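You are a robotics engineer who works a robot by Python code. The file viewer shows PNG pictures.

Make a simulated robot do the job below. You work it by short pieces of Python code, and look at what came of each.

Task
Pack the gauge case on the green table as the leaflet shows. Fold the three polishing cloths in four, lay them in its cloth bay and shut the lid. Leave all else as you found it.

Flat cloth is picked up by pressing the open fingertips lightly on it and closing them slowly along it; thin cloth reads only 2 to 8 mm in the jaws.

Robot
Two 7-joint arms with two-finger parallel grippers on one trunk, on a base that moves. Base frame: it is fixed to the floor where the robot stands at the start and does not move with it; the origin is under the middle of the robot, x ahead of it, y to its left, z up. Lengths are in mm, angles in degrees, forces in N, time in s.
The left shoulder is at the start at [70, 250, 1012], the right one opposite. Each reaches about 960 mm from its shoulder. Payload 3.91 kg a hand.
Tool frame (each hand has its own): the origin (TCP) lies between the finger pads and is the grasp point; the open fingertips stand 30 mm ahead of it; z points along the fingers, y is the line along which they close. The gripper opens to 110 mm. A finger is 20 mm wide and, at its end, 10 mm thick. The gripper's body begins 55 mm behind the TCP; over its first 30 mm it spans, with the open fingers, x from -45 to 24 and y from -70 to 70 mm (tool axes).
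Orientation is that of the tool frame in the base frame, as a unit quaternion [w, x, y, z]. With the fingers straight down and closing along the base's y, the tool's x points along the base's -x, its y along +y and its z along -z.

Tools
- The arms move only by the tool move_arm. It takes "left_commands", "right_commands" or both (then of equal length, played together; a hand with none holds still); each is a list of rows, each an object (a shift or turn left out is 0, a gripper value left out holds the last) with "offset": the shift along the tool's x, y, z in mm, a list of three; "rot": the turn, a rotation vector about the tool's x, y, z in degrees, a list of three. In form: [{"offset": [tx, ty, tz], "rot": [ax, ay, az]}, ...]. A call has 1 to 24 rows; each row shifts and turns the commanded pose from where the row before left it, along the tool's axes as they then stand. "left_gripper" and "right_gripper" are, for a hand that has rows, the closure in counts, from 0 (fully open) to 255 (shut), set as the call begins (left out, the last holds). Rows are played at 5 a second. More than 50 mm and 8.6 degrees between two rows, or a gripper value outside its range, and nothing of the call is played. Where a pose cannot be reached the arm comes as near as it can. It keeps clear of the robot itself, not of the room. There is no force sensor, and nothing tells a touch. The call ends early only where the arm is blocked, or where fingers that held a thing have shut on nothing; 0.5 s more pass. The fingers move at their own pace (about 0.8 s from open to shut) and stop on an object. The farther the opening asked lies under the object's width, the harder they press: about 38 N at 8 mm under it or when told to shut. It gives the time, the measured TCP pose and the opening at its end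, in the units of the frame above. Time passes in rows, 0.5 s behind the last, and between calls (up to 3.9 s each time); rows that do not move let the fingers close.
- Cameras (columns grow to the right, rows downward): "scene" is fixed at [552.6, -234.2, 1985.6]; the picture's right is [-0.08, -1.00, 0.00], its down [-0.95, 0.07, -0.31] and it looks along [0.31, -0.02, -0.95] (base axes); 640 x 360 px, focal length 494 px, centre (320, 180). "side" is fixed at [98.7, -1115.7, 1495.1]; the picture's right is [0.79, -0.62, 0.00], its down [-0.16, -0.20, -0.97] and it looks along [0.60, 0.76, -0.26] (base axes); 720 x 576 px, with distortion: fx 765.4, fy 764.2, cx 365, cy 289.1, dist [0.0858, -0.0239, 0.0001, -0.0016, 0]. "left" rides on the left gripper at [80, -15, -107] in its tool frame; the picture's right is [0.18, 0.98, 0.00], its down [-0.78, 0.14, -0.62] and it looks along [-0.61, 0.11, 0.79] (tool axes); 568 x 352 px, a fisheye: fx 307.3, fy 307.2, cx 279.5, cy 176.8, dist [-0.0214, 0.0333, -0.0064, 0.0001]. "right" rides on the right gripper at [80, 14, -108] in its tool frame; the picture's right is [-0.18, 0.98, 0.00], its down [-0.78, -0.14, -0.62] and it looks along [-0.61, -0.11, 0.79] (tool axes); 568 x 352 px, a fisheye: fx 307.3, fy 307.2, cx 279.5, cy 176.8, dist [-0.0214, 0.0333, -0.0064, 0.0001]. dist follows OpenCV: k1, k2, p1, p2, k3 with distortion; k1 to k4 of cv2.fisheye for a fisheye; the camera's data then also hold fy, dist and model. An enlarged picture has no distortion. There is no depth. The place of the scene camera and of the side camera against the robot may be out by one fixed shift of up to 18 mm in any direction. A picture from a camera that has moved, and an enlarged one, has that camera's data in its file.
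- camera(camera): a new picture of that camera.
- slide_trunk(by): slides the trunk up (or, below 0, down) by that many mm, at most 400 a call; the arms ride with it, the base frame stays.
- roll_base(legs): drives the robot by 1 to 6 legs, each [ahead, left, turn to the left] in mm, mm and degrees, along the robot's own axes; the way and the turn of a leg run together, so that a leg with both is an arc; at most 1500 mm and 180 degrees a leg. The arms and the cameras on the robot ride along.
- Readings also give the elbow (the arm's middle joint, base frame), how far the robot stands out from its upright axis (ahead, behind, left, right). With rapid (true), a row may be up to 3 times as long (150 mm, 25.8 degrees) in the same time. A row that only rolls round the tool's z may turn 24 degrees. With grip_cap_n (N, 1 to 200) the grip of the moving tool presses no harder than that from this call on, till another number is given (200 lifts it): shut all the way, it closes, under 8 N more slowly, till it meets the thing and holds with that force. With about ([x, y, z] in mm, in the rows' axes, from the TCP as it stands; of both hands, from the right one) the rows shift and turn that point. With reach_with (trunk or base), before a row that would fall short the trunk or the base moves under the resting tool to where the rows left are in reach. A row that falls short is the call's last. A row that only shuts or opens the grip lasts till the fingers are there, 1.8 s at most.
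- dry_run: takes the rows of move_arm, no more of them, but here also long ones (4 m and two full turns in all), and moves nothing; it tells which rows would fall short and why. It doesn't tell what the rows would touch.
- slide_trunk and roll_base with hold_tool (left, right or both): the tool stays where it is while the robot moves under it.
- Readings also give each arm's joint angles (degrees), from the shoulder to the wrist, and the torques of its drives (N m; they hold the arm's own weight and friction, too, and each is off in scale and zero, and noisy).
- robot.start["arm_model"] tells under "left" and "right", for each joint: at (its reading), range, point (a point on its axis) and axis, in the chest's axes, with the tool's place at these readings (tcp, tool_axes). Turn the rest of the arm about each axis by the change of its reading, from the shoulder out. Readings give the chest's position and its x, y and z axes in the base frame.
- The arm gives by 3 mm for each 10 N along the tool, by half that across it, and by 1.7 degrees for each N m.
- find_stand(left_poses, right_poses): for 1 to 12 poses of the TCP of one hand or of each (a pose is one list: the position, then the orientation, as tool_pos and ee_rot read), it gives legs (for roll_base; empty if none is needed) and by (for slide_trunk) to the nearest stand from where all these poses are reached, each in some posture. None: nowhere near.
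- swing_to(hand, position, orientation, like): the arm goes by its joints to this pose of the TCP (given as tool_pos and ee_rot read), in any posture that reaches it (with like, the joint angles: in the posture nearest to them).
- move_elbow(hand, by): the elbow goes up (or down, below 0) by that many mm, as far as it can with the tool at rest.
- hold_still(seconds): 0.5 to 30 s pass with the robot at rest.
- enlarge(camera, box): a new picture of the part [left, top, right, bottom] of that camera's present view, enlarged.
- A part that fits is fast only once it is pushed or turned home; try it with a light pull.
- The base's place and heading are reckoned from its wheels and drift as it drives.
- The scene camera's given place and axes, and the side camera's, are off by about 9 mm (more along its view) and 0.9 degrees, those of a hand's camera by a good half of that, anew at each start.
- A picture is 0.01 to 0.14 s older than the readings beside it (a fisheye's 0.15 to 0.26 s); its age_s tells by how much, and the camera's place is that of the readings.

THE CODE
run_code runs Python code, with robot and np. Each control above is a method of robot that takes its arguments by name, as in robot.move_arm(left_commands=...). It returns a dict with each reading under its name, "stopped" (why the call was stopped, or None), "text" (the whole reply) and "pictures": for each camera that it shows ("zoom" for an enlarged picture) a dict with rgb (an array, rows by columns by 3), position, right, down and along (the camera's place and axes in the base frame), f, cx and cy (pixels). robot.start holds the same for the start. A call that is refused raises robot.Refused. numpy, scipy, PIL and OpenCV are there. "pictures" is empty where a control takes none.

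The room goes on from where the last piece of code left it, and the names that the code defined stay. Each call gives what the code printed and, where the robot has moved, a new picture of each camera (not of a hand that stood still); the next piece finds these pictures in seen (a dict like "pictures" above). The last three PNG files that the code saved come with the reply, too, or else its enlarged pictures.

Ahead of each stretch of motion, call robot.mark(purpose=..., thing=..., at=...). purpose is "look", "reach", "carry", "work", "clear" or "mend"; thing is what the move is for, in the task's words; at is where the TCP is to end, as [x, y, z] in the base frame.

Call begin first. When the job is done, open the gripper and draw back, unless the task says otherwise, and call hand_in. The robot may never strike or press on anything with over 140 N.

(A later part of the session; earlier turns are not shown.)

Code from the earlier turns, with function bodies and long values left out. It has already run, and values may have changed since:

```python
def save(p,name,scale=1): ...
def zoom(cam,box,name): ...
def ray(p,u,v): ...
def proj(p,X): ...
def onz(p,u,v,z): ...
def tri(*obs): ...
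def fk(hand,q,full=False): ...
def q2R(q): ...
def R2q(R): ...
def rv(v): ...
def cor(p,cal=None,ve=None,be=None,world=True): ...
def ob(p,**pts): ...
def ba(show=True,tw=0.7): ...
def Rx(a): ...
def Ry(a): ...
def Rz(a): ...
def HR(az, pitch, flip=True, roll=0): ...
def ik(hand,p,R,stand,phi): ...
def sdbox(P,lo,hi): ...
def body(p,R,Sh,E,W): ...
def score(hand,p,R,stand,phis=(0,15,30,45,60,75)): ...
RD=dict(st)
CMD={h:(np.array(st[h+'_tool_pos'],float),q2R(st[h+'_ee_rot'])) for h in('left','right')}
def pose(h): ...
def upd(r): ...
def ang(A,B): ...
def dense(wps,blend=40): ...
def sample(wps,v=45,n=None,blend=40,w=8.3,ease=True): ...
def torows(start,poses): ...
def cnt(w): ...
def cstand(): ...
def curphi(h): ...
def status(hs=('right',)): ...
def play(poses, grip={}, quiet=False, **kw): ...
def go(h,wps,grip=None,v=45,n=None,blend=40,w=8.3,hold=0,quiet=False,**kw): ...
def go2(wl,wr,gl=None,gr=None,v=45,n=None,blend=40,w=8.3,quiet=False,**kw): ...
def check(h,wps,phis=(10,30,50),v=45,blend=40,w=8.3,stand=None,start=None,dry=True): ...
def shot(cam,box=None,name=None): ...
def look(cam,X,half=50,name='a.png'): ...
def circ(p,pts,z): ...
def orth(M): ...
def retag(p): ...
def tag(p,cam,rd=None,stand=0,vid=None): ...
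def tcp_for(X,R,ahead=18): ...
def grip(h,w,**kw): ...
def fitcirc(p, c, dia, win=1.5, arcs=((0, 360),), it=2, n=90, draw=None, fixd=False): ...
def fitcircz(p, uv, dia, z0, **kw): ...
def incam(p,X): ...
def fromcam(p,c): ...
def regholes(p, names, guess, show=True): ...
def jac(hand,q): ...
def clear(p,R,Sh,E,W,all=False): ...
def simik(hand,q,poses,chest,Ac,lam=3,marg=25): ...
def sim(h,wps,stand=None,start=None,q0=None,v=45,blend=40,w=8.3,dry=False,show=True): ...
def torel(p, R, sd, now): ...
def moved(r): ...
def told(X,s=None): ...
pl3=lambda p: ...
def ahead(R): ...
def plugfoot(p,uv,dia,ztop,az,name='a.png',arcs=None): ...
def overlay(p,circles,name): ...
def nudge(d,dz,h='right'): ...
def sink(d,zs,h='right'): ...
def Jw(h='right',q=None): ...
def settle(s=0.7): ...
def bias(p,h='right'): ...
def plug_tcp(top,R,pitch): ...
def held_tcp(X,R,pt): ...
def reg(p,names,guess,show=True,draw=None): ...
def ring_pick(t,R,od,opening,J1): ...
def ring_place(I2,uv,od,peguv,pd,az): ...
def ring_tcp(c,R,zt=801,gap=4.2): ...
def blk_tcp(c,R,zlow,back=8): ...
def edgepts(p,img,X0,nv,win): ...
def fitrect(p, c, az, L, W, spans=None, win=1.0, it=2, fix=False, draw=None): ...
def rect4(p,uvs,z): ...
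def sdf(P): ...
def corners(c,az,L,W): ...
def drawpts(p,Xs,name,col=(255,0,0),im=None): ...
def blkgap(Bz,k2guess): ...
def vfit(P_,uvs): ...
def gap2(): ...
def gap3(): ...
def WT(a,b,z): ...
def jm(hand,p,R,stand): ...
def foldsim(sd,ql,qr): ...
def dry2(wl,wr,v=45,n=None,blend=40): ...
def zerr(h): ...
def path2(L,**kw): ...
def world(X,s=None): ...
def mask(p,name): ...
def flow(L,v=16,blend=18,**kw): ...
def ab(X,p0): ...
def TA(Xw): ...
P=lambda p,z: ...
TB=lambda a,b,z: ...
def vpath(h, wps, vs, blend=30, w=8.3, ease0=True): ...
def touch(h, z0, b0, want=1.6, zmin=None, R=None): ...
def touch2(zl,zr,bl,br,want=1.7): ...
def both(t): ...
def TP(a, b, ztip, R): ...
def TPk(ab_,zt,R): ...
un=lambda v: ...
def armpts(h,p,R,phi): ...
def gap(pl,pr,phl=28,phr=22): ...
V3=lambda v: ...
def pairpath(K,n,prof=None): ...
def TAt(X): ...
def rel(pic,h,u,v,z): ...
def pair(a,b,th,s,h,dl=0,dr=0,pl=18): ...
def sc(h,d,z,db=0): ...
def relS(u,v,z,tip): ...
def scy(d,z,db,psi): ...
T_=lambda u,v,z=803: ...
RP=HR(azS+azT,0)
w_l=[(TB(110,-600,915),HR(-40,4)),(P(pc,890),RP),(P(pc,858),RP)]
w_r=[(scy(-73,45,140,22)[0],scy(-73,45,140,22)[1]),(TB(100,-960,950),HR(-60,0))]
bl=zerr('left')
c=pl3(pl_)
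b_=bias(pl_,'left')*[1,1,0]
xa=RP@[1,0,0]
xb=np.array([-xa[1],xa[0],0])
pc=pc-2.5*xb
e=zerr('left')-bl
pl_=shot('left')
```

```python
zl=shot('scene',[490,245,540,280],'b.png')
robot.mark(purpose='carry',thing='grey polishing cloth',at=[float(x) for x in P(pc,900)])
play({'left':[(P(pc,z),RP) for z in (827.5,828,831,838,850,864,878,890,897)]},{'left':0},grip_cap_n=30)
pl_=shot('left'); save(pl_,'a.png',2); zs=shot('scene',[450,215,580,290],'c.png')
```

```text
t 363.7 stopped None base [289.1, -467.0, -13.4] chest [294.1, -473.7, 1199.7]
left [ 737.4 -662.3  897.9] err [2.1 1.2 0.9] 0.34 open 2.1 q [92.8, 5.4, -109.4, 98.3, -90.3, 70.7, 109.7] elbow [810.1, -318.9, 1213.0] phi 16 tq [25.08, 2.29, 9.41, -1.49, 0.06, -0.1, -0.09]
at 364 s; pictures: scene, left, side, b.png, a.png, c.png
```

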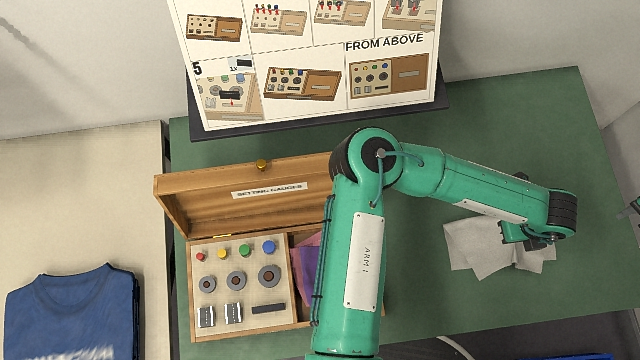

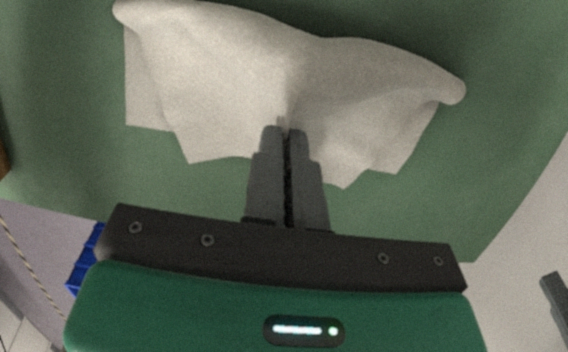

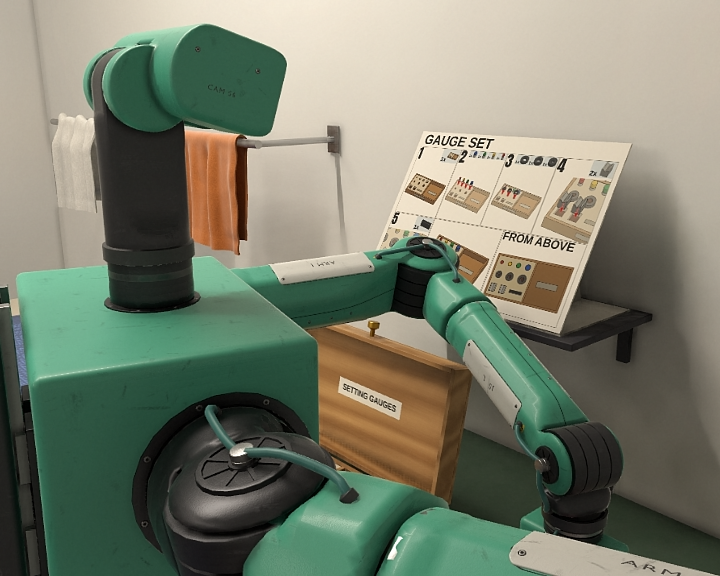

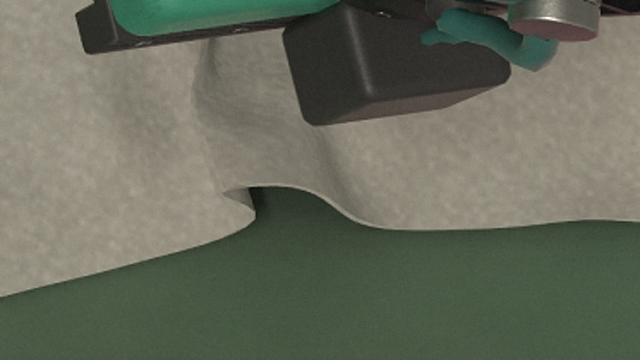

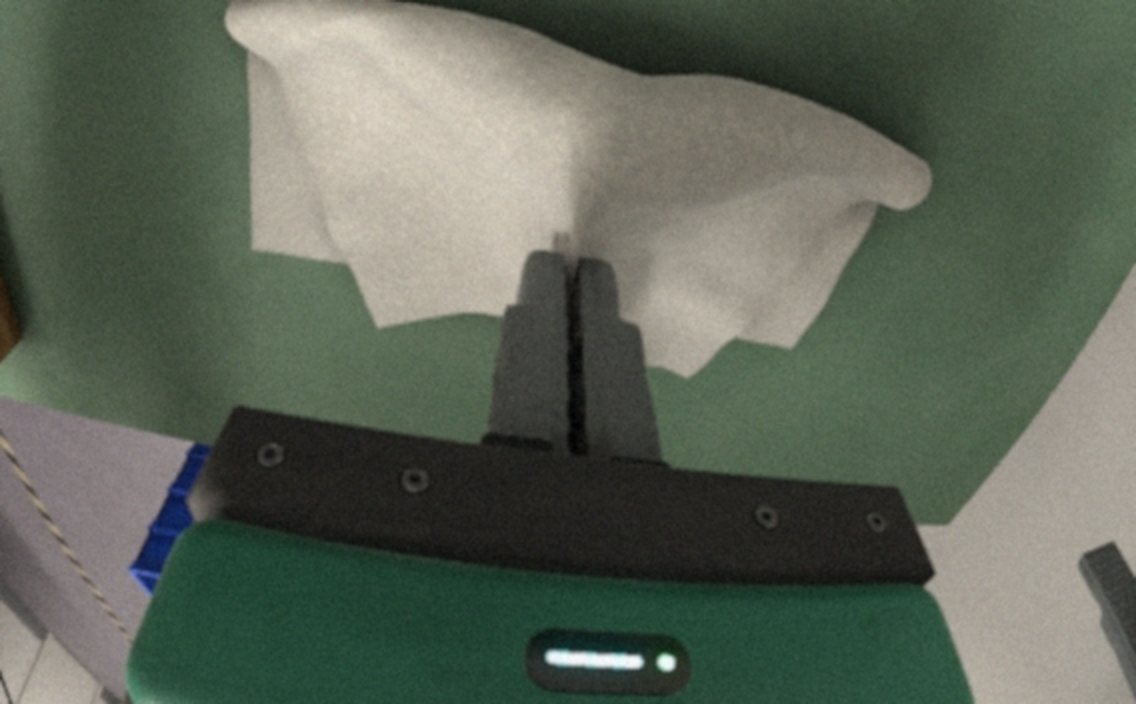

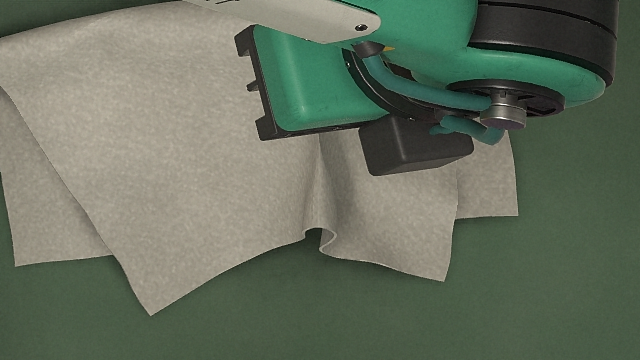

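```python
import inspect
status()
r=robot.camera(camera='scene'); 
from PIL import Image
Image.fromarray(r['pictures']['scene']['rgb']).save('/tmp/s.png')
r=robot.camera(camera='left'); Image.fromarray(r['pictures']['left']['rgb']).save('/tmp/l.png')
r=robot.camera(camera='side'); Image.fromarray(r['pictures']['side']['rgb']).save('/tmp/d.png')
```

```text
t 363.7 stopped None base [289.1, -467.0, -13.4] chest [294.1, -473.7, 1199.7]
right [ 728.4 -902.1  950.5] err [-0.3 -0.4  0.5] 0.26 open 61.8 q [101.6, 59.6, -113.4, 112.9, -90.2, 75.2, 98.7] elbow [431.0, -1107.2, 1236.1] phi 13 tq [20.48, -1.7, 9.45, -0.34, -0.1, 0.01, 0.02]
at 364 s; pictures: s.png, l.png, d.png
```

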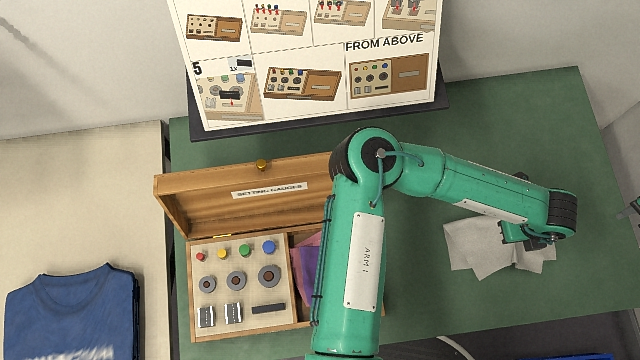

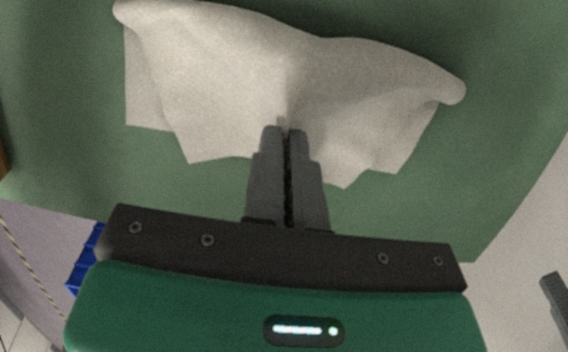

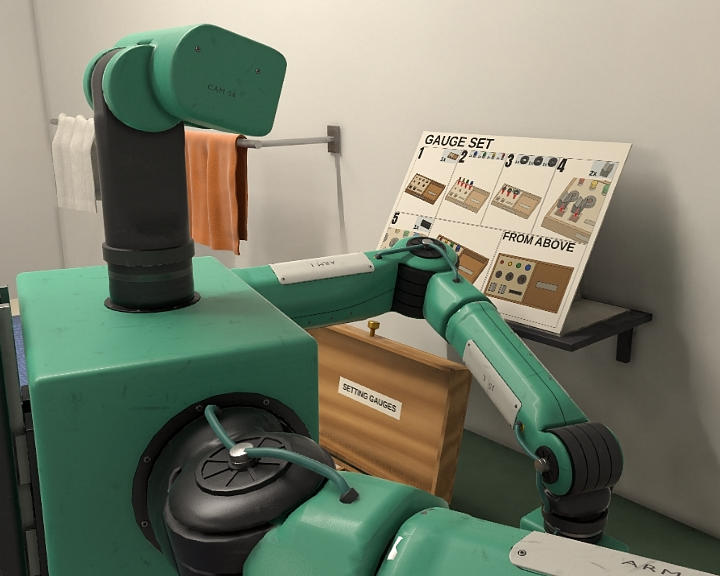

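```python
status(['left'])
p=shot('scene',[420,190,600,300],'a')
p=shot('left',[90,0,490,220],'b')
p=shot('right',None,'c')
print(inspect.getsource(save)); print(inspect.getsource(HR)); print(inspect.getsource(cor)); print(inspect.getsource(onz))
```

```text
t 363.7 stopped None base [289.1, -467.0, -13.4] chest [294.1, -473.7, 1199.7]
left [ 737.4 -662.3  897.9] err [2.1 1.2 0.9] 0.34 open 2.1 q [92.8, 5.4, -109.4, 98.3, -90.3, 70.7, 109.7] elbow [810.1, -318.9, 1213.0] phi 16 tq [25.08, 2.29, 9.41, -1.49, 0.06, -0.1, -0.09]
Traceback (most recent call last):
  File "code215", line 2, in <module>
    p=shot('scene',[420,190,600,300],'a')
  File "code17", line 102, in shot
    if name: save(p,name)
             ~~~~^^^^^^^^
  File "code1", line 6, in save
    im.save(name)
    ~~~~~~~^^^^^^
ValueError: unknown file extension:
at 364 s; pictures: 792_zoom.png
```

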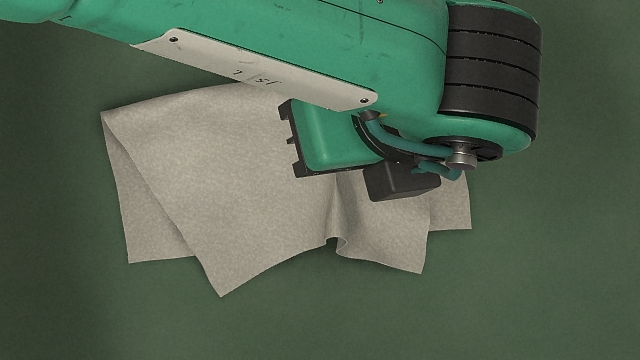

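```python
pa=shot('scene',[420,190,600,300])
pb=shot('left',[90,0,490,220],'b.png')
pc_=shot('right',None,'c.png')
```

```text
at 364 s; pictures: b.png, c.png
```

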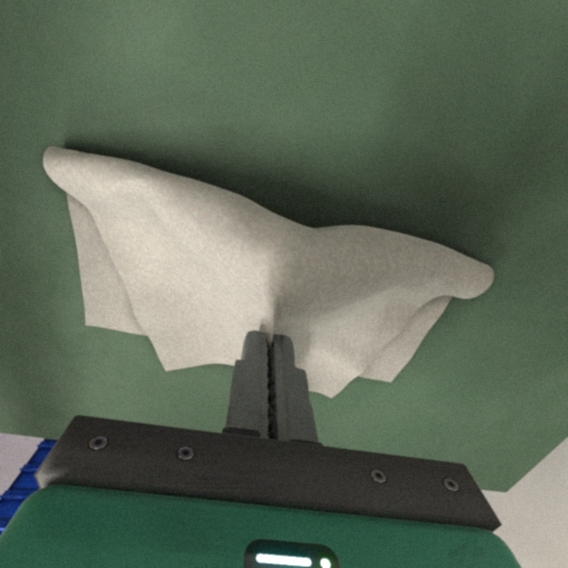

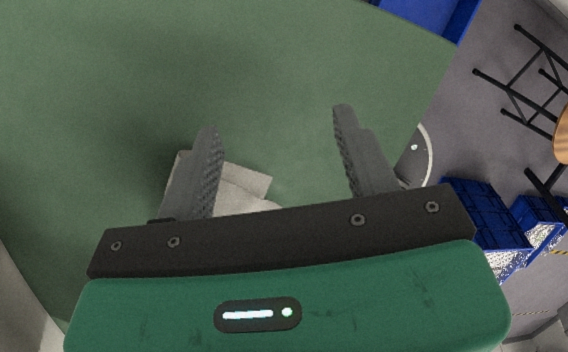

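```python
A=cor(pa)
for n,(u,v),z in [('lowL',(128,263),801),('lowR',(472,229),801),('topL',(222,297),802),('topR',(422,274),802),('spineL',(101,112),806),('midnear',(333,238),830)]:
    X=onz(A,u,v,z); print(n,np.round(TA(X),1))
B=cor(pb)
for n,(u,v),z in [('lowL',(86,325),801),('lowR',(391,381),801),('topL',(166,370),802),('topR',(332,397),802),('spineL',(44,158),812),('spineR',(494,274),812),('spinemid',(312,227),812)]:
    X=onz(B,u,v,z); print(n,np.round(TA(X),1))
print(tri((A,101,112),(B,44,158)))
print(pc,TAt(P(pc,830)), CMD['left'])
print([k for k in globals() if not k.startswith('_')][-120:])
```

```text
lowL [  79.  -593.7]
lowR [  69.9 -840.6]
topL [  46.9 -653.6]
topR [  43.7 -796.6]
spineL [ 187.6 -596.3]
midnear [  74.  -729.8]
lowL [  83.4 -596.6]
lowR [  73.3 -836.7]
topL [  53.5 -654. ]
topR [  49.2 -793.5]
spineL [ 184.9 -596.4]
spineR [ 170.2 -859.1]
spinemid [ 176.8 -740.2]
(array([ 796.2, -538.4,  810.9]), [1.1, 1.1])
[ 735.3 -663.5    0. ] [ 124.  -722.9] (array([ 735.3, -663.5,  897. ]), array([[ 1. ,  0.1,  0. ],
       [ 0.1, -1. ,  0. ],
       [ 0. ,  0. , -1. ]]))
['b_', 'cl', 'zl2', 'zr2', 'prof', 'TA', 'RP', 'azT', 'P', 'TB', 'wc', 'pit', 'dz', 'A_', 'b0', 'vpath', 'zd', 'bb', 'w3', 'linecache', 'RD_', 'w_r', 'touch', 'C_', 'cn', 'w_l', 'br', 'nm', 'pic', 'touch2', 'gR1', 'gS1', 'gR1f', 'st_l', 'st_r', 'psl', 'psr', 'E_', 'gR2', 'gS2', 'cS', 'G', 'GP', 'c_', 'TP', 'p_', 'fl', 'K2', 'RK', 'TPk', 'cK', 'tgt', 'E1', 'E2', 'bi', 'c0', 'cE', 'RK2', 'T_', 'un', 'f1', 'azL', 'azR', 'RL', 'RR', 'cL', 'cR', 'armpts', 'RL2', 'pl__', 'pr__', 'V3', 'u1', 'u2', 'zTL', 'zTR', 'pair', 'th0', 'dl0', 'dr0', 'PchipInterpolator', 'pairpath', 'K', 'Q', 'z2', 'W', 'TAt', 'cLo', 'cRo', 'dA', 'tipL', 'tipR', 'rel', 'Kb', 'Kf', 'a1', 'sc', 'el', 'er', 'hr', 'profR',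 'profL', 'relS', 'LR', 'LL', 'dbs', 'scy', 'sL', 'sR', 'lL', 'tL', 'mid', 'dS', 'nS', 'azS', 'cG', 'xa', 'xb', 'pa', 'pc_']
at 364 s; pictures: none, as the robot has not moved
```

```python
robot.mark(purpose='mend',thing='grey polishing cloth',at=[float(pc[0]),float(pc[1]),833.0])
ps=vpath('left',[(P(pc,865),RP),(P(pc,833),RP)],[9,11,6])
print(len(ps)); play({'left':ps})
pa=shot('scene',[420,190,600,300],'a.png')
pb=shot('left',None,'b.png')
print(zerr('left'))
```

```text
8
t 365.8 stopped None base [289.1, -467.0, -13.4] chest [294.3, -473.4, 1196.4]
left [ 736.9 -662.5  833.4] err [1.6 1.  0.4] 0.24 open 2.1 q [88.3, 3.6, -114.0, 94.9, -94.4, 66.2, 109.8] elbow [807.0, -330.1, 1176.0] phi 16 tq [24.47, 1.21, 8.35, -2.51, -0.17, -0.05, -0.03]
0.34624105724333276
at 366 s; pictures: scene, left, side, a.png, b.png
```

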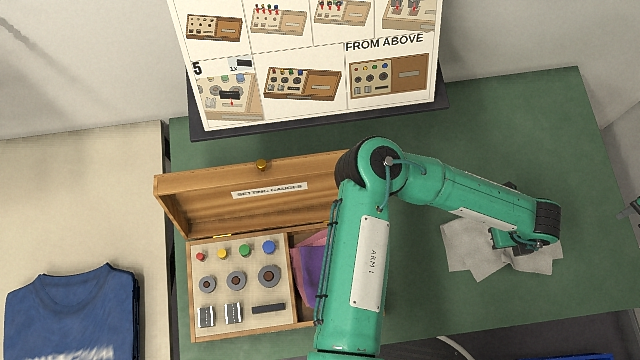

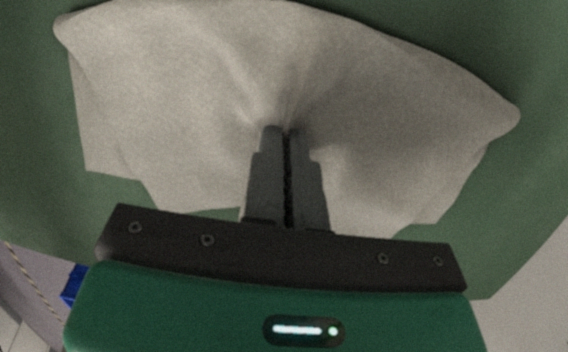

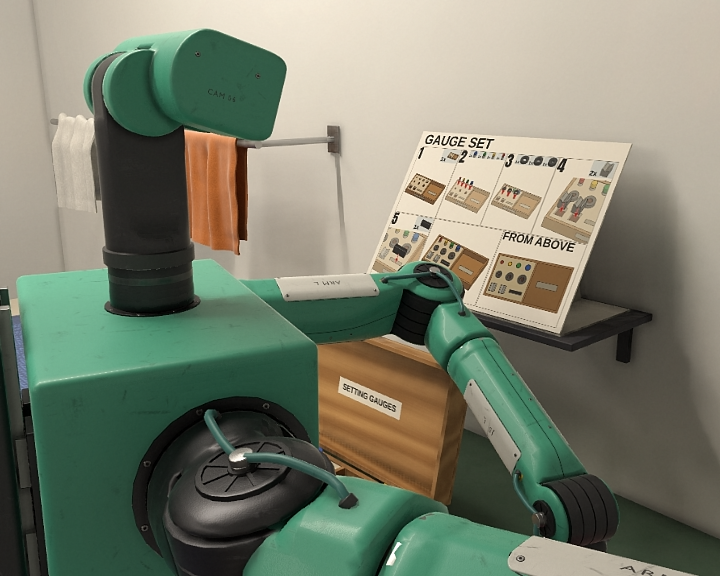

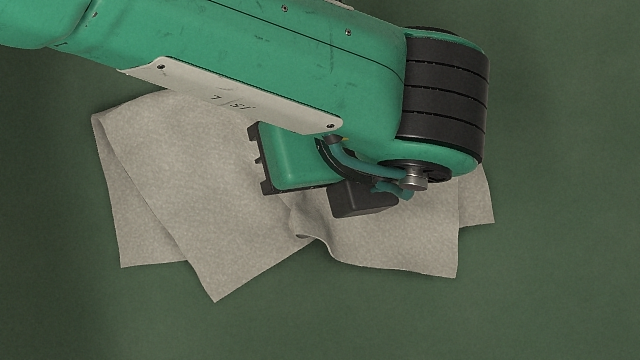

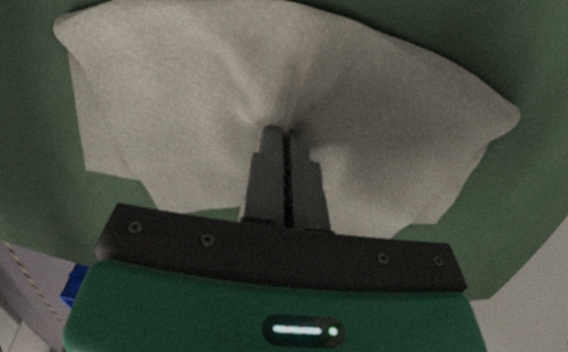

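```python
A=cor(pa)
for n,(u,v),z in [('lowL',(121,267),801),('lowR',(494,223),801),('topL',(215,302),802),('topR',(456,278),802),('spineL',(92,116),806),('ruck',(300,236),810),('ruck2',(335,260),810)]:
    X=onz(A,u,v,z); print(n,np.round(TA(X),1))
pb=shot('left',[30,0,540,260],'b.png')
pa2=shot('scene',[470,230,560,290],'a.png')
```

```text
lowL [  76.9 -588.3]
lowR [  71.9 -857.3]
topL [  44.2 -648. ]
topR [  37.8 -819.4]
spineL [ 185.6 -589.2]
ruck [  80.5 -715.2]
ruck2 [  60.8 -735.3]
at 366 s; pictures: b.png, a.png
```

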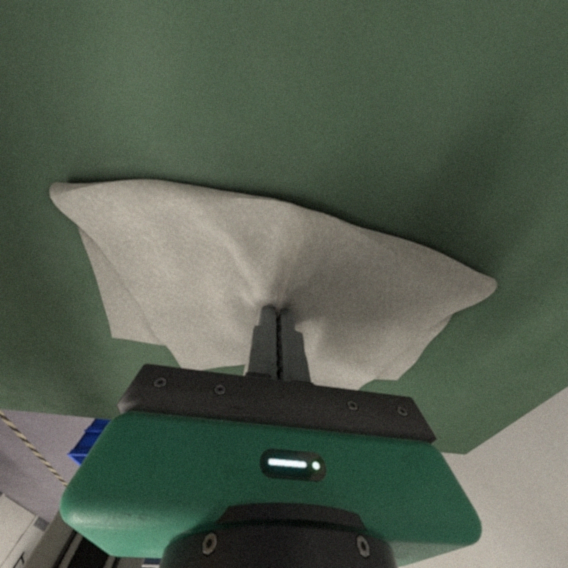

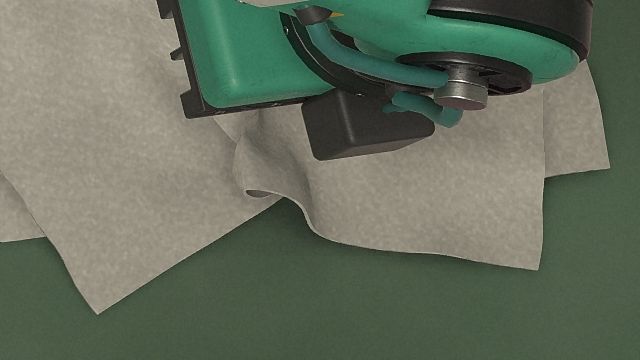

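```python
robot.mark(purpose='mend',thing='grey polishing cloth',at=[float(pc[0]),float(pc[1]),828.0])
zc=touch('left',828.5,0.2,want=1.6,zmin=826); print('contact',zc)
grip('left',84)
pa=shot('scene',[420,190,600,300],'a.png')
pb=shot('left',[30,0,540,260],'b.png')
print(zerr('left'))
```

```text
left z 828.5 give 1.69
contact 830.187921309707
t 371.4 stopped None base [289.1, -467.0, -13.4] chest [294.2, -473.6, 1196.4]
left [ 736.8 -662.4  830.3] err [1.5 1.1 1.8] 0.46 open 84.5 q [88.0, 3.5, -114.1, 94.5, -94.3, 66.3, 109.4] elbow [807.1, -331.0, 1173.9] phi 16 tq [23.99, 1.36, 7.57, -0.71, -0.03, -0.01, -0.22]
1.7037649338602705
at 371 s; pictures: scene, left, side, a.png, b.png
```

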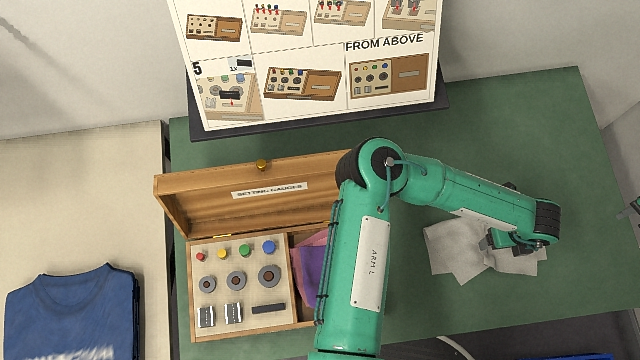

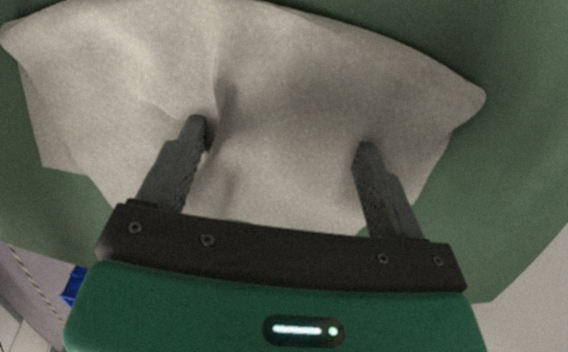

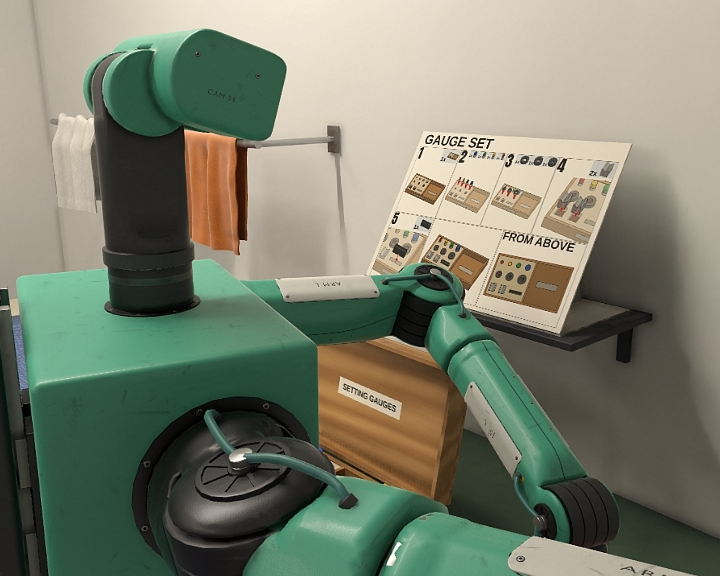

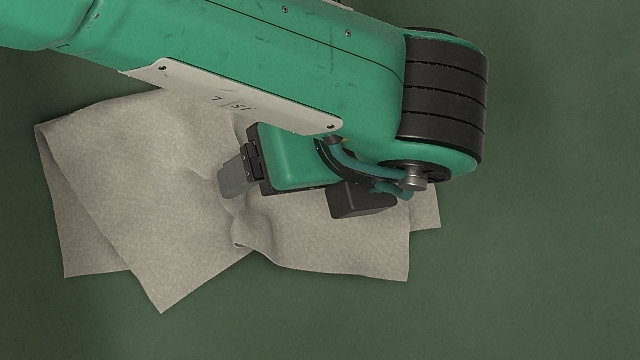

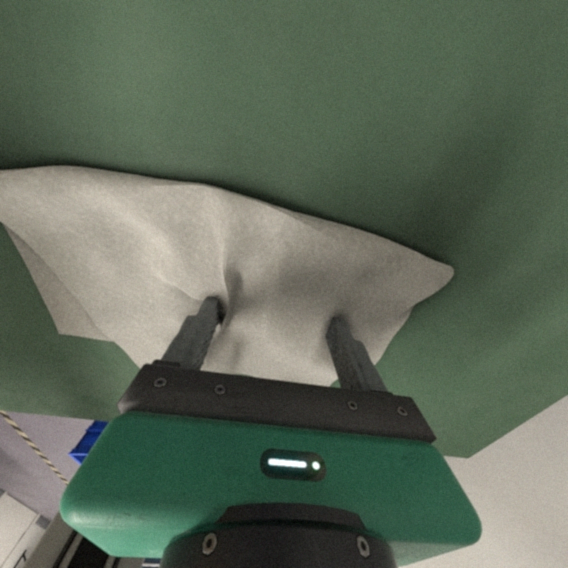

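```python
A=cor(pa); C={}
for n,(u,v),z in [('lowL',(65,277),801),('lowL2',(130,269),801),('lowR',(441,227),801),('lowR2',(410,231),801),('topL',(162,313),802),('topLs',(100,228),803),('topLn',(248,254),802),('topR',(407,281),802),('topRn',(290,267),802),('topRs',(410,205),803),('spineL',(35,125),806),('spineL2',(160,89),810)]:
    X=onz(A,u,v,z); C[n]=np.array(TA(X)); print(n,np.round(C[n],1))
B=cor(pb)
for n,(u,v),z in [('lowL',(58,334),801),('spineR',(454,271),808),('sp1',(60,166),810),('sp2',(210,185),810),('sp3',(330,221),810),('apex',(226,215),812)]:
    X=onz(B,u,v,z); print(n,np.round(TA(X),1))
an=lambda d:np.degrees(np.arctan2(d[1],d[0]))
print('low near edge',an(C['lowL']-C['lowR']),np.linalg.norm(C['lowL']-C['lowR']),'lowL side',an(C['spineL']-C['lowL']))
print('topL side',an(C['topLs']-C['topL']),'near',an(C['topL']-C['topLn']),' topR side',an(C['topRs']-C['topR']),'near',an(C['topRn']-C['topR']))
```

```text
lowL [  75.4 -547.7]
lowL2 [  74.7 -594.2]
lowR [  74.2 -819.3]
lowR2 [  74.4 -796.7]
topL [  41.7 -609.6]
topLs [ 105.7 -578.8]
topLn [  73.8 -678.8]
topR [  40.4 -784.8]
topRn [  60.9 -705.9]
topRs [  92.2 -800.8]
spineL [ 184.6 -547.1]
spineL2 [ 197.8 -641.1]
lowL [  80.4 -551.2]
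spineR [ 182.6 -825.1]
sp1 [ 196.8 -604.1]
sp2 [ 201.4 -675.4]
sp3 [ 196.3 -739.6]
apex [ 189.9 -684.2]
low near edge 89.74685387322663 271.60265094435283 lowL side 0.31480880738911454
topL side 25.699185921604677 near 114.88530444789002  topR side -17.164888727158363 near 75.43530702297274
at 371 s; pictures: none, as the robot has not moved
```

```python
def arc(c0,c1,rot,n):
    c0=np.array(c0,float);c1=np.array(c1,float); t=np.radians(rot); M=lambda t:np.array([[np.cos(t),-np.sin(t)],[np.sin(t),np.cos(t)]])
    cen=np.linalg.solve(np.eye(2)-M(t),c1-M(t)@c0)
    return [cen+M(t*f)@(c0-cen) for f in np.linspace(0,1,n+1)],cen
gL0,gL1=(57.6,-615.3),(72,-554.5); gR0,gR1_=(56.1,-776.1),(72,-815.5)
print(arc(gL0,gL1,-25,4),arc(gR0,gR1_,16,4))
for azl in (29,20,10):
  for azr in (-60,-40,-25,-12):
    pl=(TB(*gL0,830),HR(azl,0)); pr=(TB(*gR0,834),HR(azr,0))
    print(azl,azr,gap(pl,pr,16,13))
for azl in (29,16):
    sim('left',[(P(pc,868),RP),(TB(*gL0,862),HR(azl,0)),(TB(*gL0,828),HR(azl,0)),(TB(*gL1,828),HR(azl-25,0))],dry=True)
for azr in (-60,-40,-25):
    sim('right',[(TB(*gR0,870),HR(azr,0)),(TB(*gR0,832),HR(azr,0)),(TB(*gR1_,832),HR(azr+16,0))],dry=True)
```

```text
([array([  57.6, -615.3]), array([  58.7, -599.6]), array([  61.5, -584.1]), array([  65.9, -569. ]), array([  72. , -554.5])], array([ 201.9, -617.4])) ([array([  56.1, -776.1]), array([  59. , -786.3]), array([  62.7, -796.4]), array([  67. , -806.1]), array([  72. , -815.5])], array([ 204.2, -739.2]))
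29 -60 (36, 'grip', 'wrist')
29 -40 (27, 'grip', 'grip')
29 -25 (8, 'grip', 'grip')
29 -12 (14, 'grip', 'grip')
20 -60 (29, 'grip', 'grip')
20 -40 (33, 'grip', 'grip')
20 -25 (18, 'grip', 'grip')
20 -12 (4, 'grip', 'grip')
10 -60 (25, 'grip', 'grip')
10 -40 (20, 'grip', 'grip')
10 -25 (32, 'grip', 'grip')
10 -12 (15, 'grip', 'grip')
left rows 8 err 0.0 jmargin [78. 27. 24. 20. 55. 48. 24.] end q [  91.   21. -123.  124. -109.   63.  124.] elbow [ 819. -209. 1194.] 
    {'lid': (52, 'fore', 4), 'shelf': (56, 'upper', 4), 'knob': (60, 'upper', 7), 'leaflet': (67, 'upper', 4), 'case': (67, 'grip', 7), 'table': (84, 'grip', 4)}
    dry: every row is in reach
left rows 8 err 0.0 jmargin [78. 27. 24. 20. 55. 48. 36.] end q [  91.   21. -123.  124. -109.   62.  111.] elbow [ 819. -209. 1195.] 
    {'lid': (54, 'fore', 4), 'shelf': (58, 'upper', 4), 'case': (60, 'grip', 7), 'knob': (61, 'upper', 7), 'leaflet': (69, 'upper', 4), 'table': (84, 'grip', 4)}
    dry: every row is in reach
right rows 8 err 0.0 jmargin [70. 64. 27. 20. 57. 41. 40.] end q [  90.   43. -120.  119. -106.   64.  110.] elbow [  540. -1056.  1186.] 
    {'table': (88, 'grip', 5)}
    dry: every row is in reach
right rows 8 err 0.0 jmargin [70. 64. 27. 20. 57. 41. 59.] end q [  90.   43. -120.  119. -105.   64.   91.] elbow [  541. -1055.  1189.] 
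    {'table': (88, 'grip', 5)}
    dry: every row is in reach
right rows 8 err 0.0 jmargin [70. 64. 26. 20. 57. 41. 73.] end q [  91.   43. -121.  119. -105.   64.   76.] elbow [  542. -1055.  1191.] 
    {'table': (88, 'grip', 5)}
    dry: every row is in reach
at 371 s; pictures: scene, side
```

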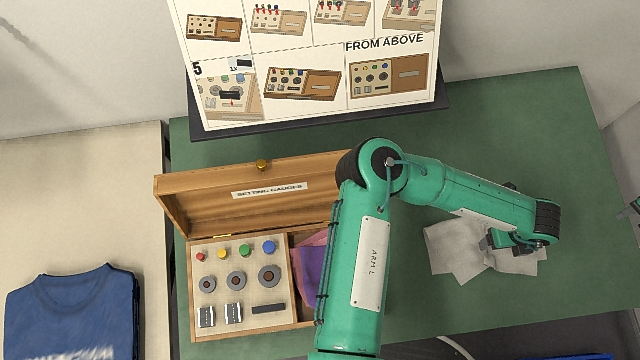

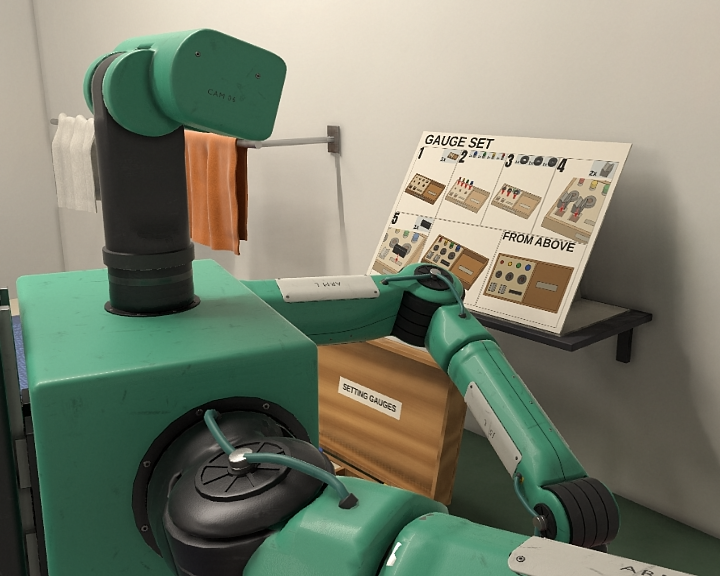

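```python
RL3,RR3=HR(29,0),HR(-60,0)
pL=TB(*gL0,830); pR=TB(*gR0,834)
robot.mark(purpose='mend',thing='grey polishing cloth',at=[float(x) for x in pL])
r0=CMD['right'][0]
play({'left':[(P(pc,842),RP),(P(pc,866)+[-3,4,0],RP)],'right':[(r0+(P(pR,890)-r0)*0.08,RR3),(r0+(P(pR,890)-r0)*0.22,RR3)]},{'right':0},quiet=True)
wl=[(P(pL,868),RL3),(P(pL,846),RL3)]; wr=[(P(pR,884),RR3),(P(pR,850),RR3)]
go2(wl,wr,gl=0,n=6,blend=25)
bl=zerr('left'); br=zerr('right'); print(bl,br)
pa=shot('scene',[410,190,590,300],'a.png')
pb=shot('left',None,'b.png'); pc_=shot('right',None,'c.png')
```

```text
t 374.0 stopped None base [289.1, -467.0, -13.4] chest [294.3, -473.1, 1200.7]
left [ 662.5 -560.4  845.9] err [ 1.3  0.6 -0.1] 0.32 open 36.5 q [89.2, 13.9, -116.6, 118.5, -104.6, 67.3, 150.5] elbow [816.0, -259.0, 1186.9] phi 15 tq [21.89, 1.22, 8.17, 0.44, -0.13, -0.21, -0.06]
right [ 670.8 -721.3  850.8] err [-0.6  0.2  0.8] 0.36 open 0.0 q [89.2, 40.0, -116.9, 123.7, -107.1, 67.8, 134.0] elbow [552.0, -1041.1, 1187.1] phi 15 tq [23.27, 1.42, 7.76, 2.95, -0.22, 0.01, -0.04]
0.2940335178711848 0.9597116727493358
at 375 s; pictures: scene, right, left, side, a.png, b.png, c.png
```

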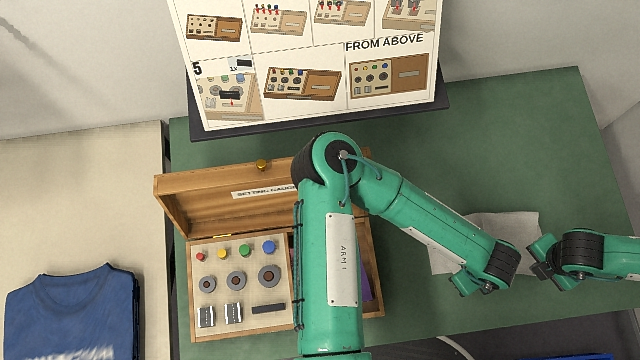

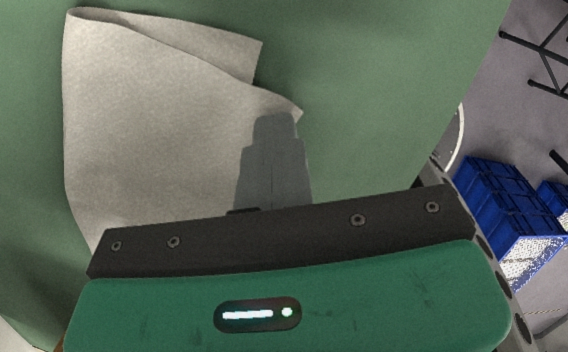

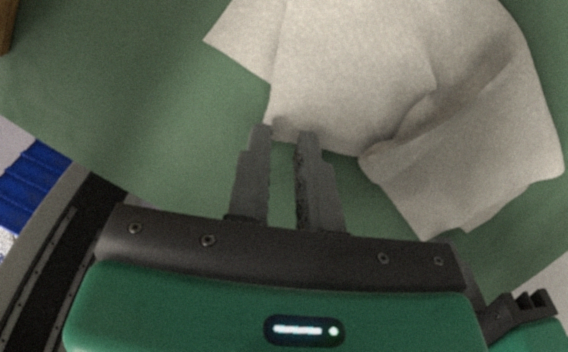

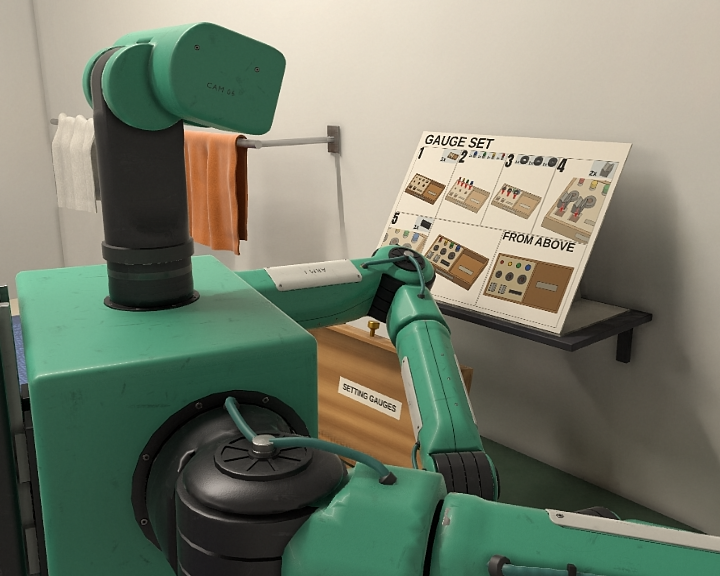

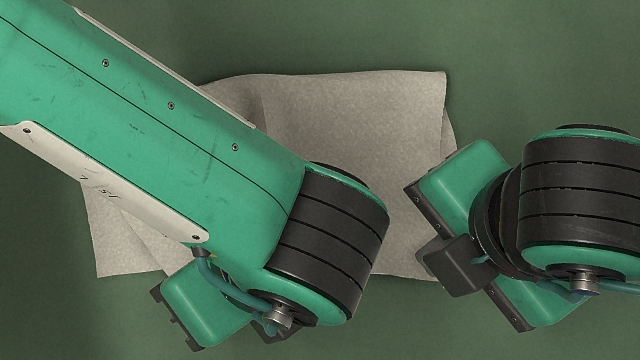

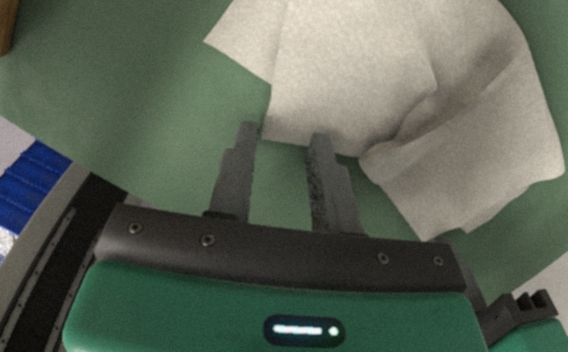

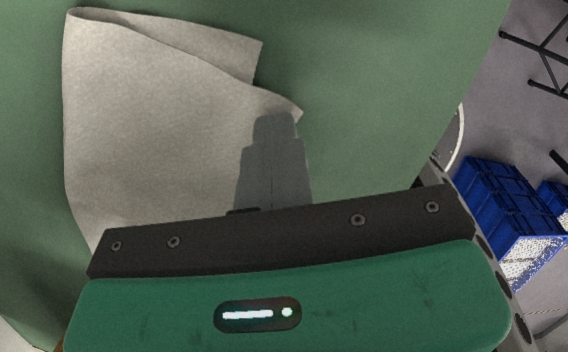

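```python
pb=shot('left'); pc_=shot('right'); print(RD['left_opening'],RD['time'])
Bl=pl3(pb); Br=pl3(pc_)
zl_=829.5-30; zr_=834.7-30
for n,(u,v) in [('topL',(261,138)),('lowL',(205,41)),('cross',(272,85))]:
    X=onz(Bl,u,v,zl_); print(n,np.round(TAt(X),1), np.round(RL3.T@(X-pose('left')[0]),1))
for n,(u,v) in [('topR',(303,111)),('lowR',(263,42)),('cross',(252,85)),('spineR',(70,12))]:
    X=onz(Br,u,v,zr_); print(n,np.round(TAt(X),1), np.round(RR3.T@(X-pose('right')[0]),1))
print(TAt(pose('left')[0]),TAt(pose('right')[0]))
```

```text
36.5 374.0
topL [  45.5 -607.6] [ -9.3 -12.1  46.4]
lowL [  79.1 -548.9] [ 45.9 -51.3  46.4]
cross [  77.7 -593.5] [ 25.9 -11.4  46.4]
topR [  43.5 -784.3] [ 2.4 14.5 46.1]
lowR [  75.7 -817.9] [46.7  0.1 46.1]
cross [  75.5 -792.4] [ 23.6 -10.9  46.1]
spineR [ 191.2 -818.2] [  97.2 -103.7   46.1]
[  59.  -614.8] [  55.5 -775.8]
at 375 s; pictures: none, as the robot has not moved
```

```python
robot.mark(purpose='mend',thing='grey polishing cloth',at=[float(x) for x in TB(*gL1,828)])
zl,zr=touch2(827.8,833.0,0.2,0.8,want=1.6); print(zl,zr,RD['left_opening'],CMD['left'][0],CMD['right'][0])
pb=shot('left',None,'b.png'); pc_=shot('right',None,'c.png')
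```

```text
{'left': (827.8, np.float64(1.24)), 'right': (833.0, np.float64(0.6))}
{'left': (827.8, np.float64(1.24)), 'right': (np.float64(832.0036404087517), np.float64(1.42))}
829.0401222796231 833.4264409623459 0.0 [ 661.2 -561.   827.8] [ 671.4 -721.5  832. ]
at 377 s; pictures: scene, right, left, side, b.png, c.png
```

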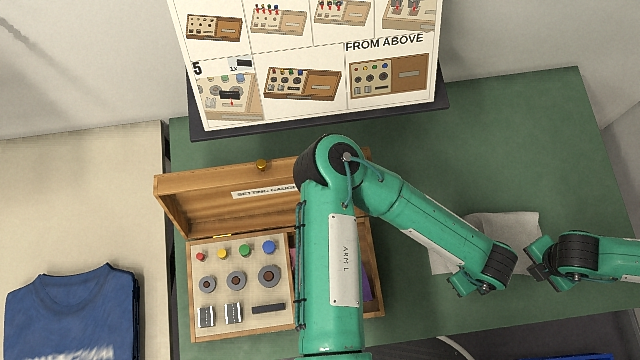

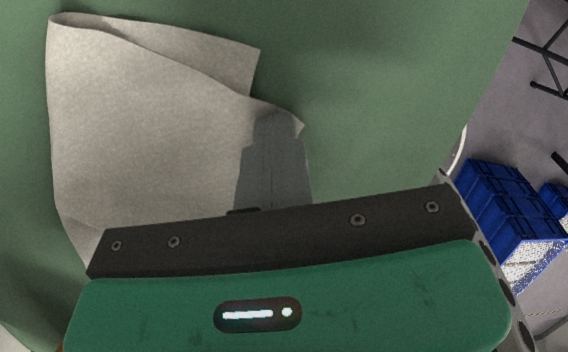

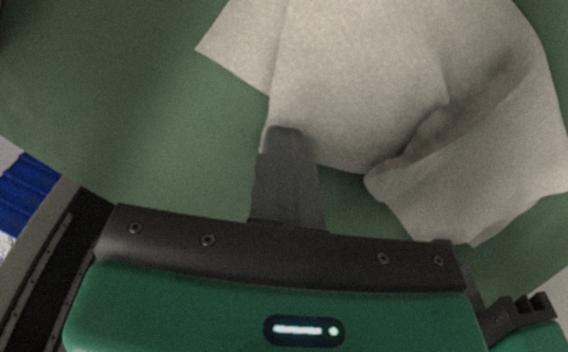

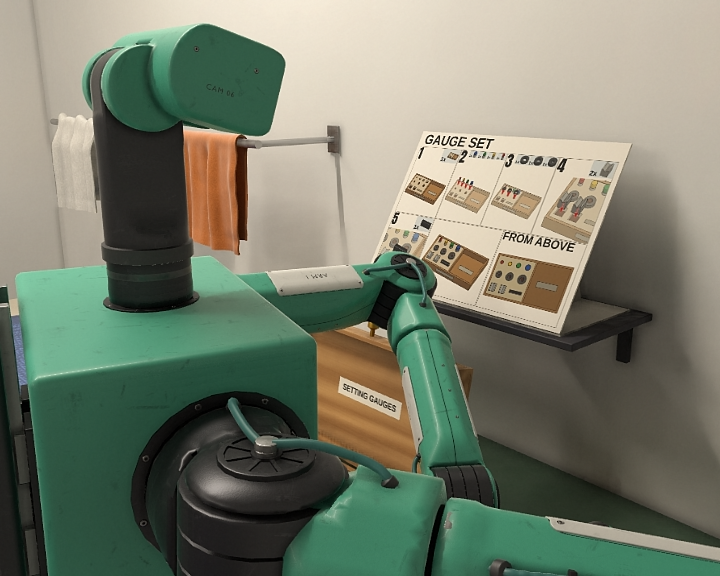

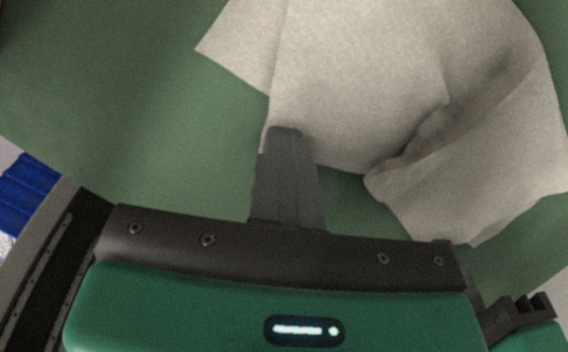

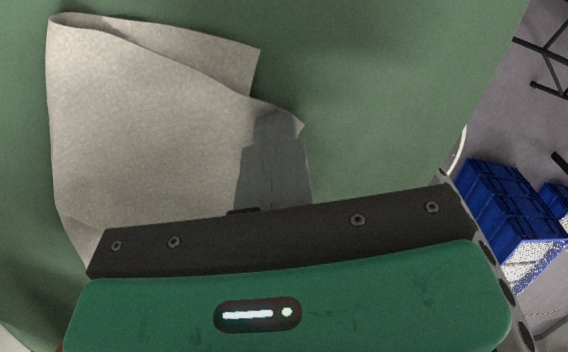

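```python
gL1=(68,-555); gR1_=(66,-815)
aL,_=arc(gL0,gL1,-25,8); aR,_=arc(gR0,gR1_,16,8)
psl=[(TB(*aL[i],827.2),HR(29-25*i/8,0)) for i in range(1,9)]
psr=[(TB(*aR[i],831.6),HR(-60+16*i/8,0)) for i in range(1,9)]
play({'left':psl,'right':psr})
print(zerr('left'),zerr('right'))
pa=shot('scene',[410,190,590,300],'a.png')
```

```text
t 378.6 stopped None base [289.1, -467.0, -13.4] chest [293.6, -472.3, 1200.4]
left [ 668.1 -498.5  829.2] err [1.  1.7 2. ] 0.37 open 0.0 q [91.7, 20.8, -124.0, 124.0, -109.2, 61.7, 125.2] elbow [815.2, -208.9, 1201.0] phi 21 tq [20.72, 2.3, 4.78, 1.08, 0.12, 0.41, 0.01]
right [ 684.1 -757.7  834.1] err [-0.1  1.9  2.5] 0.46 open 0.0 q [90.0, 43.3, -119.9, 120.1, -106.3, 64.0, 111.1] elbow [533.0, -1054.9, 1191.1] phi 18 tq [20.76, 2.89, 6.45, 0.52, -0.58, 0.35, -0.09]
1.958999250996726 2.7378864525584277
at 379 s; pictures: scene, right, left, side, a.png
```

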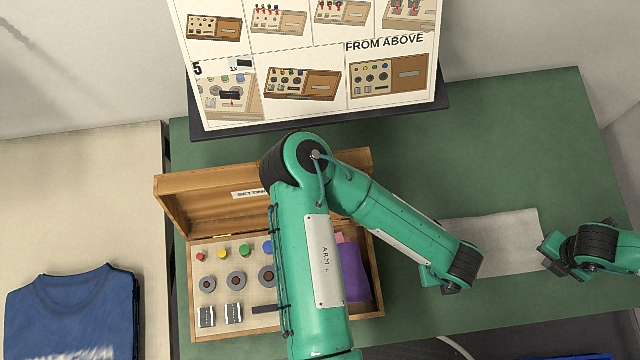

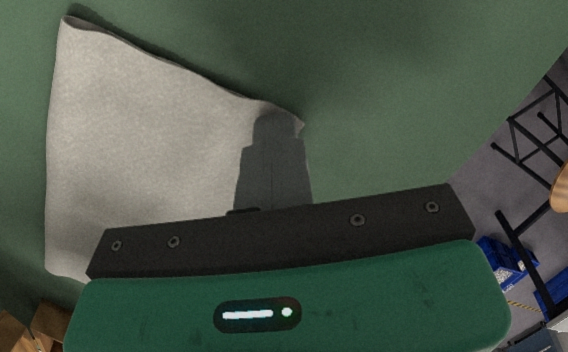

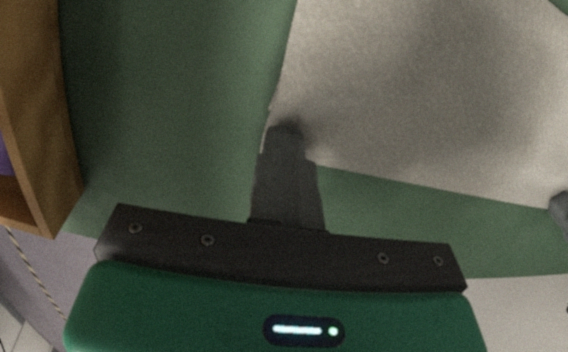

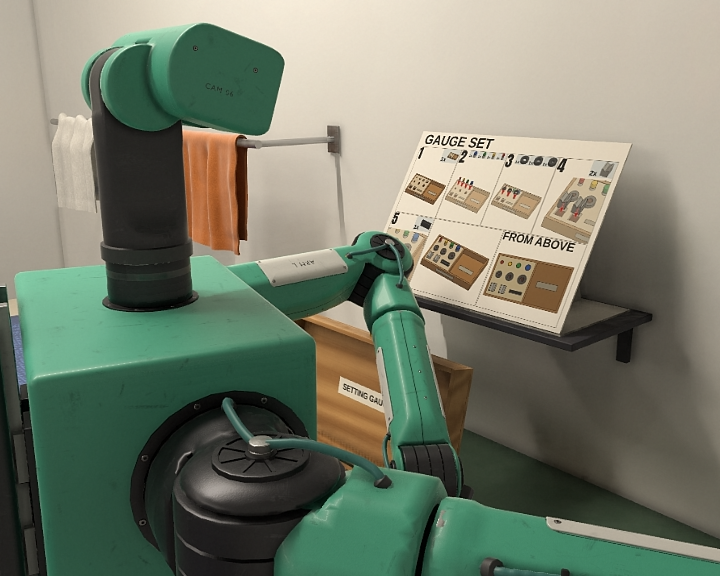

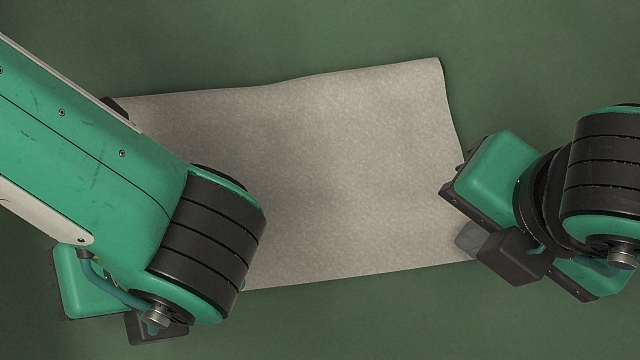

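```python
A=cor(pa); C={}
for n,(u,v),z in [('spR',(437,57),808),('sp1',(380,66),808),('spM',(270,84),806),('spL',(116,98),808),('nR',(470,261),802),('nL',(244,290),802),('sideR',(461,150),803)]:
    X=onz(A,u,v,z); C[n]=np.array(TA(X)); print(n,np.round(C[n],1))
Bl=pl3(seen['left']) if 'tp' in seen['left'] else pl3(shot('left'))
for n,(u,v) in [('sideL0',(297,2)),('sideL1',(270,110)),('near',(330,169)),('near2',(548,208))]:
    X=onz(Bl,u,v,zl_); print(n,np.round(TAt(X),1))
Br=pl3(shot('right'))
for n,(u,v),z in [('topR',(304,124),zr_),('spineR',(63,17),zr_+8),('spineL',(46,270),zr_+8)]:
    X=onz(Br,u,v,z); print(n,np.round(TAt(X),1))
```

```text
spR [ 197.8 -823.4]
sp1 [ 196.7 -780.6]
spM [ 194.7 -698.8]
spL [ 199.1 -585.2]
nR [  51.1 -809.7]
nL [  52.7 -647.3]
sideR [ 129.1 -824.5]
sideL0 [ 144.  -546.8]
sideL1 [  87.2 -544.1]
near [  56.1 -584.8]
near2 [  52.4 -806. ]
topR [  56.3 -825.1]
spineR [ 195.2 -823.4]
spineL [ 198.9 -554.4]
at 379 s; pictures: none, as the robot has not moved
```

```python
pc=TB(127,-685,0); RP=HR(3.8,0)
robot.mark(purpose='reach',thing='grey polishing cloth',at=[float(pc[0]),float(pc[1]),828.0])
l0,r0=CMD['left'],CMD['right']
play({'left':[(P(l0[0],836),l0[1]),(P(l0[0],852)+[2,-4,0],l0[1])],'right':[(P(r0[0],841),r0[1]),(P(r0[0],860)+[2,-8,0],r0[1])]},quiet=True)
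wl=[(P(l0[0],866)+[14,-25,0],RP),(P(pc,866),RP),(P(pc,842),RP)]
wr=[(np.array([700.,-830,915]),HR(-44,0)),(np.array([715.,-900,950]),HR(-44,0))]
go2(wl,wr,gl=70,gr=62,n=7,blend=25)
bl=zerr('left'); print(bl)
pa=shot('scene',[410,190,590,300],'a.png')
```

```text
t 382.3 stopped None base [289.1, -467.0, -13.4] chest [293.9, -473.4, 1199.3]
left [ 736.9 -624.8  843.1] err [1.4 0.7 1.1] 0.27 open 70.3 q [91.5, 7.8, -116.9, 101.1, -94.1, 63.6, 111.4] elbow [813.2, -302.1, 1201.1] phi 20 tq [24.45, 1.21, 7.76, -0.82, -0.13, -0.22, -0.14]
right [ 714.2 -900.6  950.7] err [-0.8 -0.6  0.7] 0.05 open 62.5 q [104.7, 60.5, -117.2, 115.2, -89.7, 74.0, 83.5] elbow [422.9, -1109.1, 1245.1] phi 15 tq [19.65, -3.12, 8.78, -0.07, -0.22, -0.05, -0.07]
1.0344678699161705
at 382 s; pictures: scene, right, left, side, a.png
```

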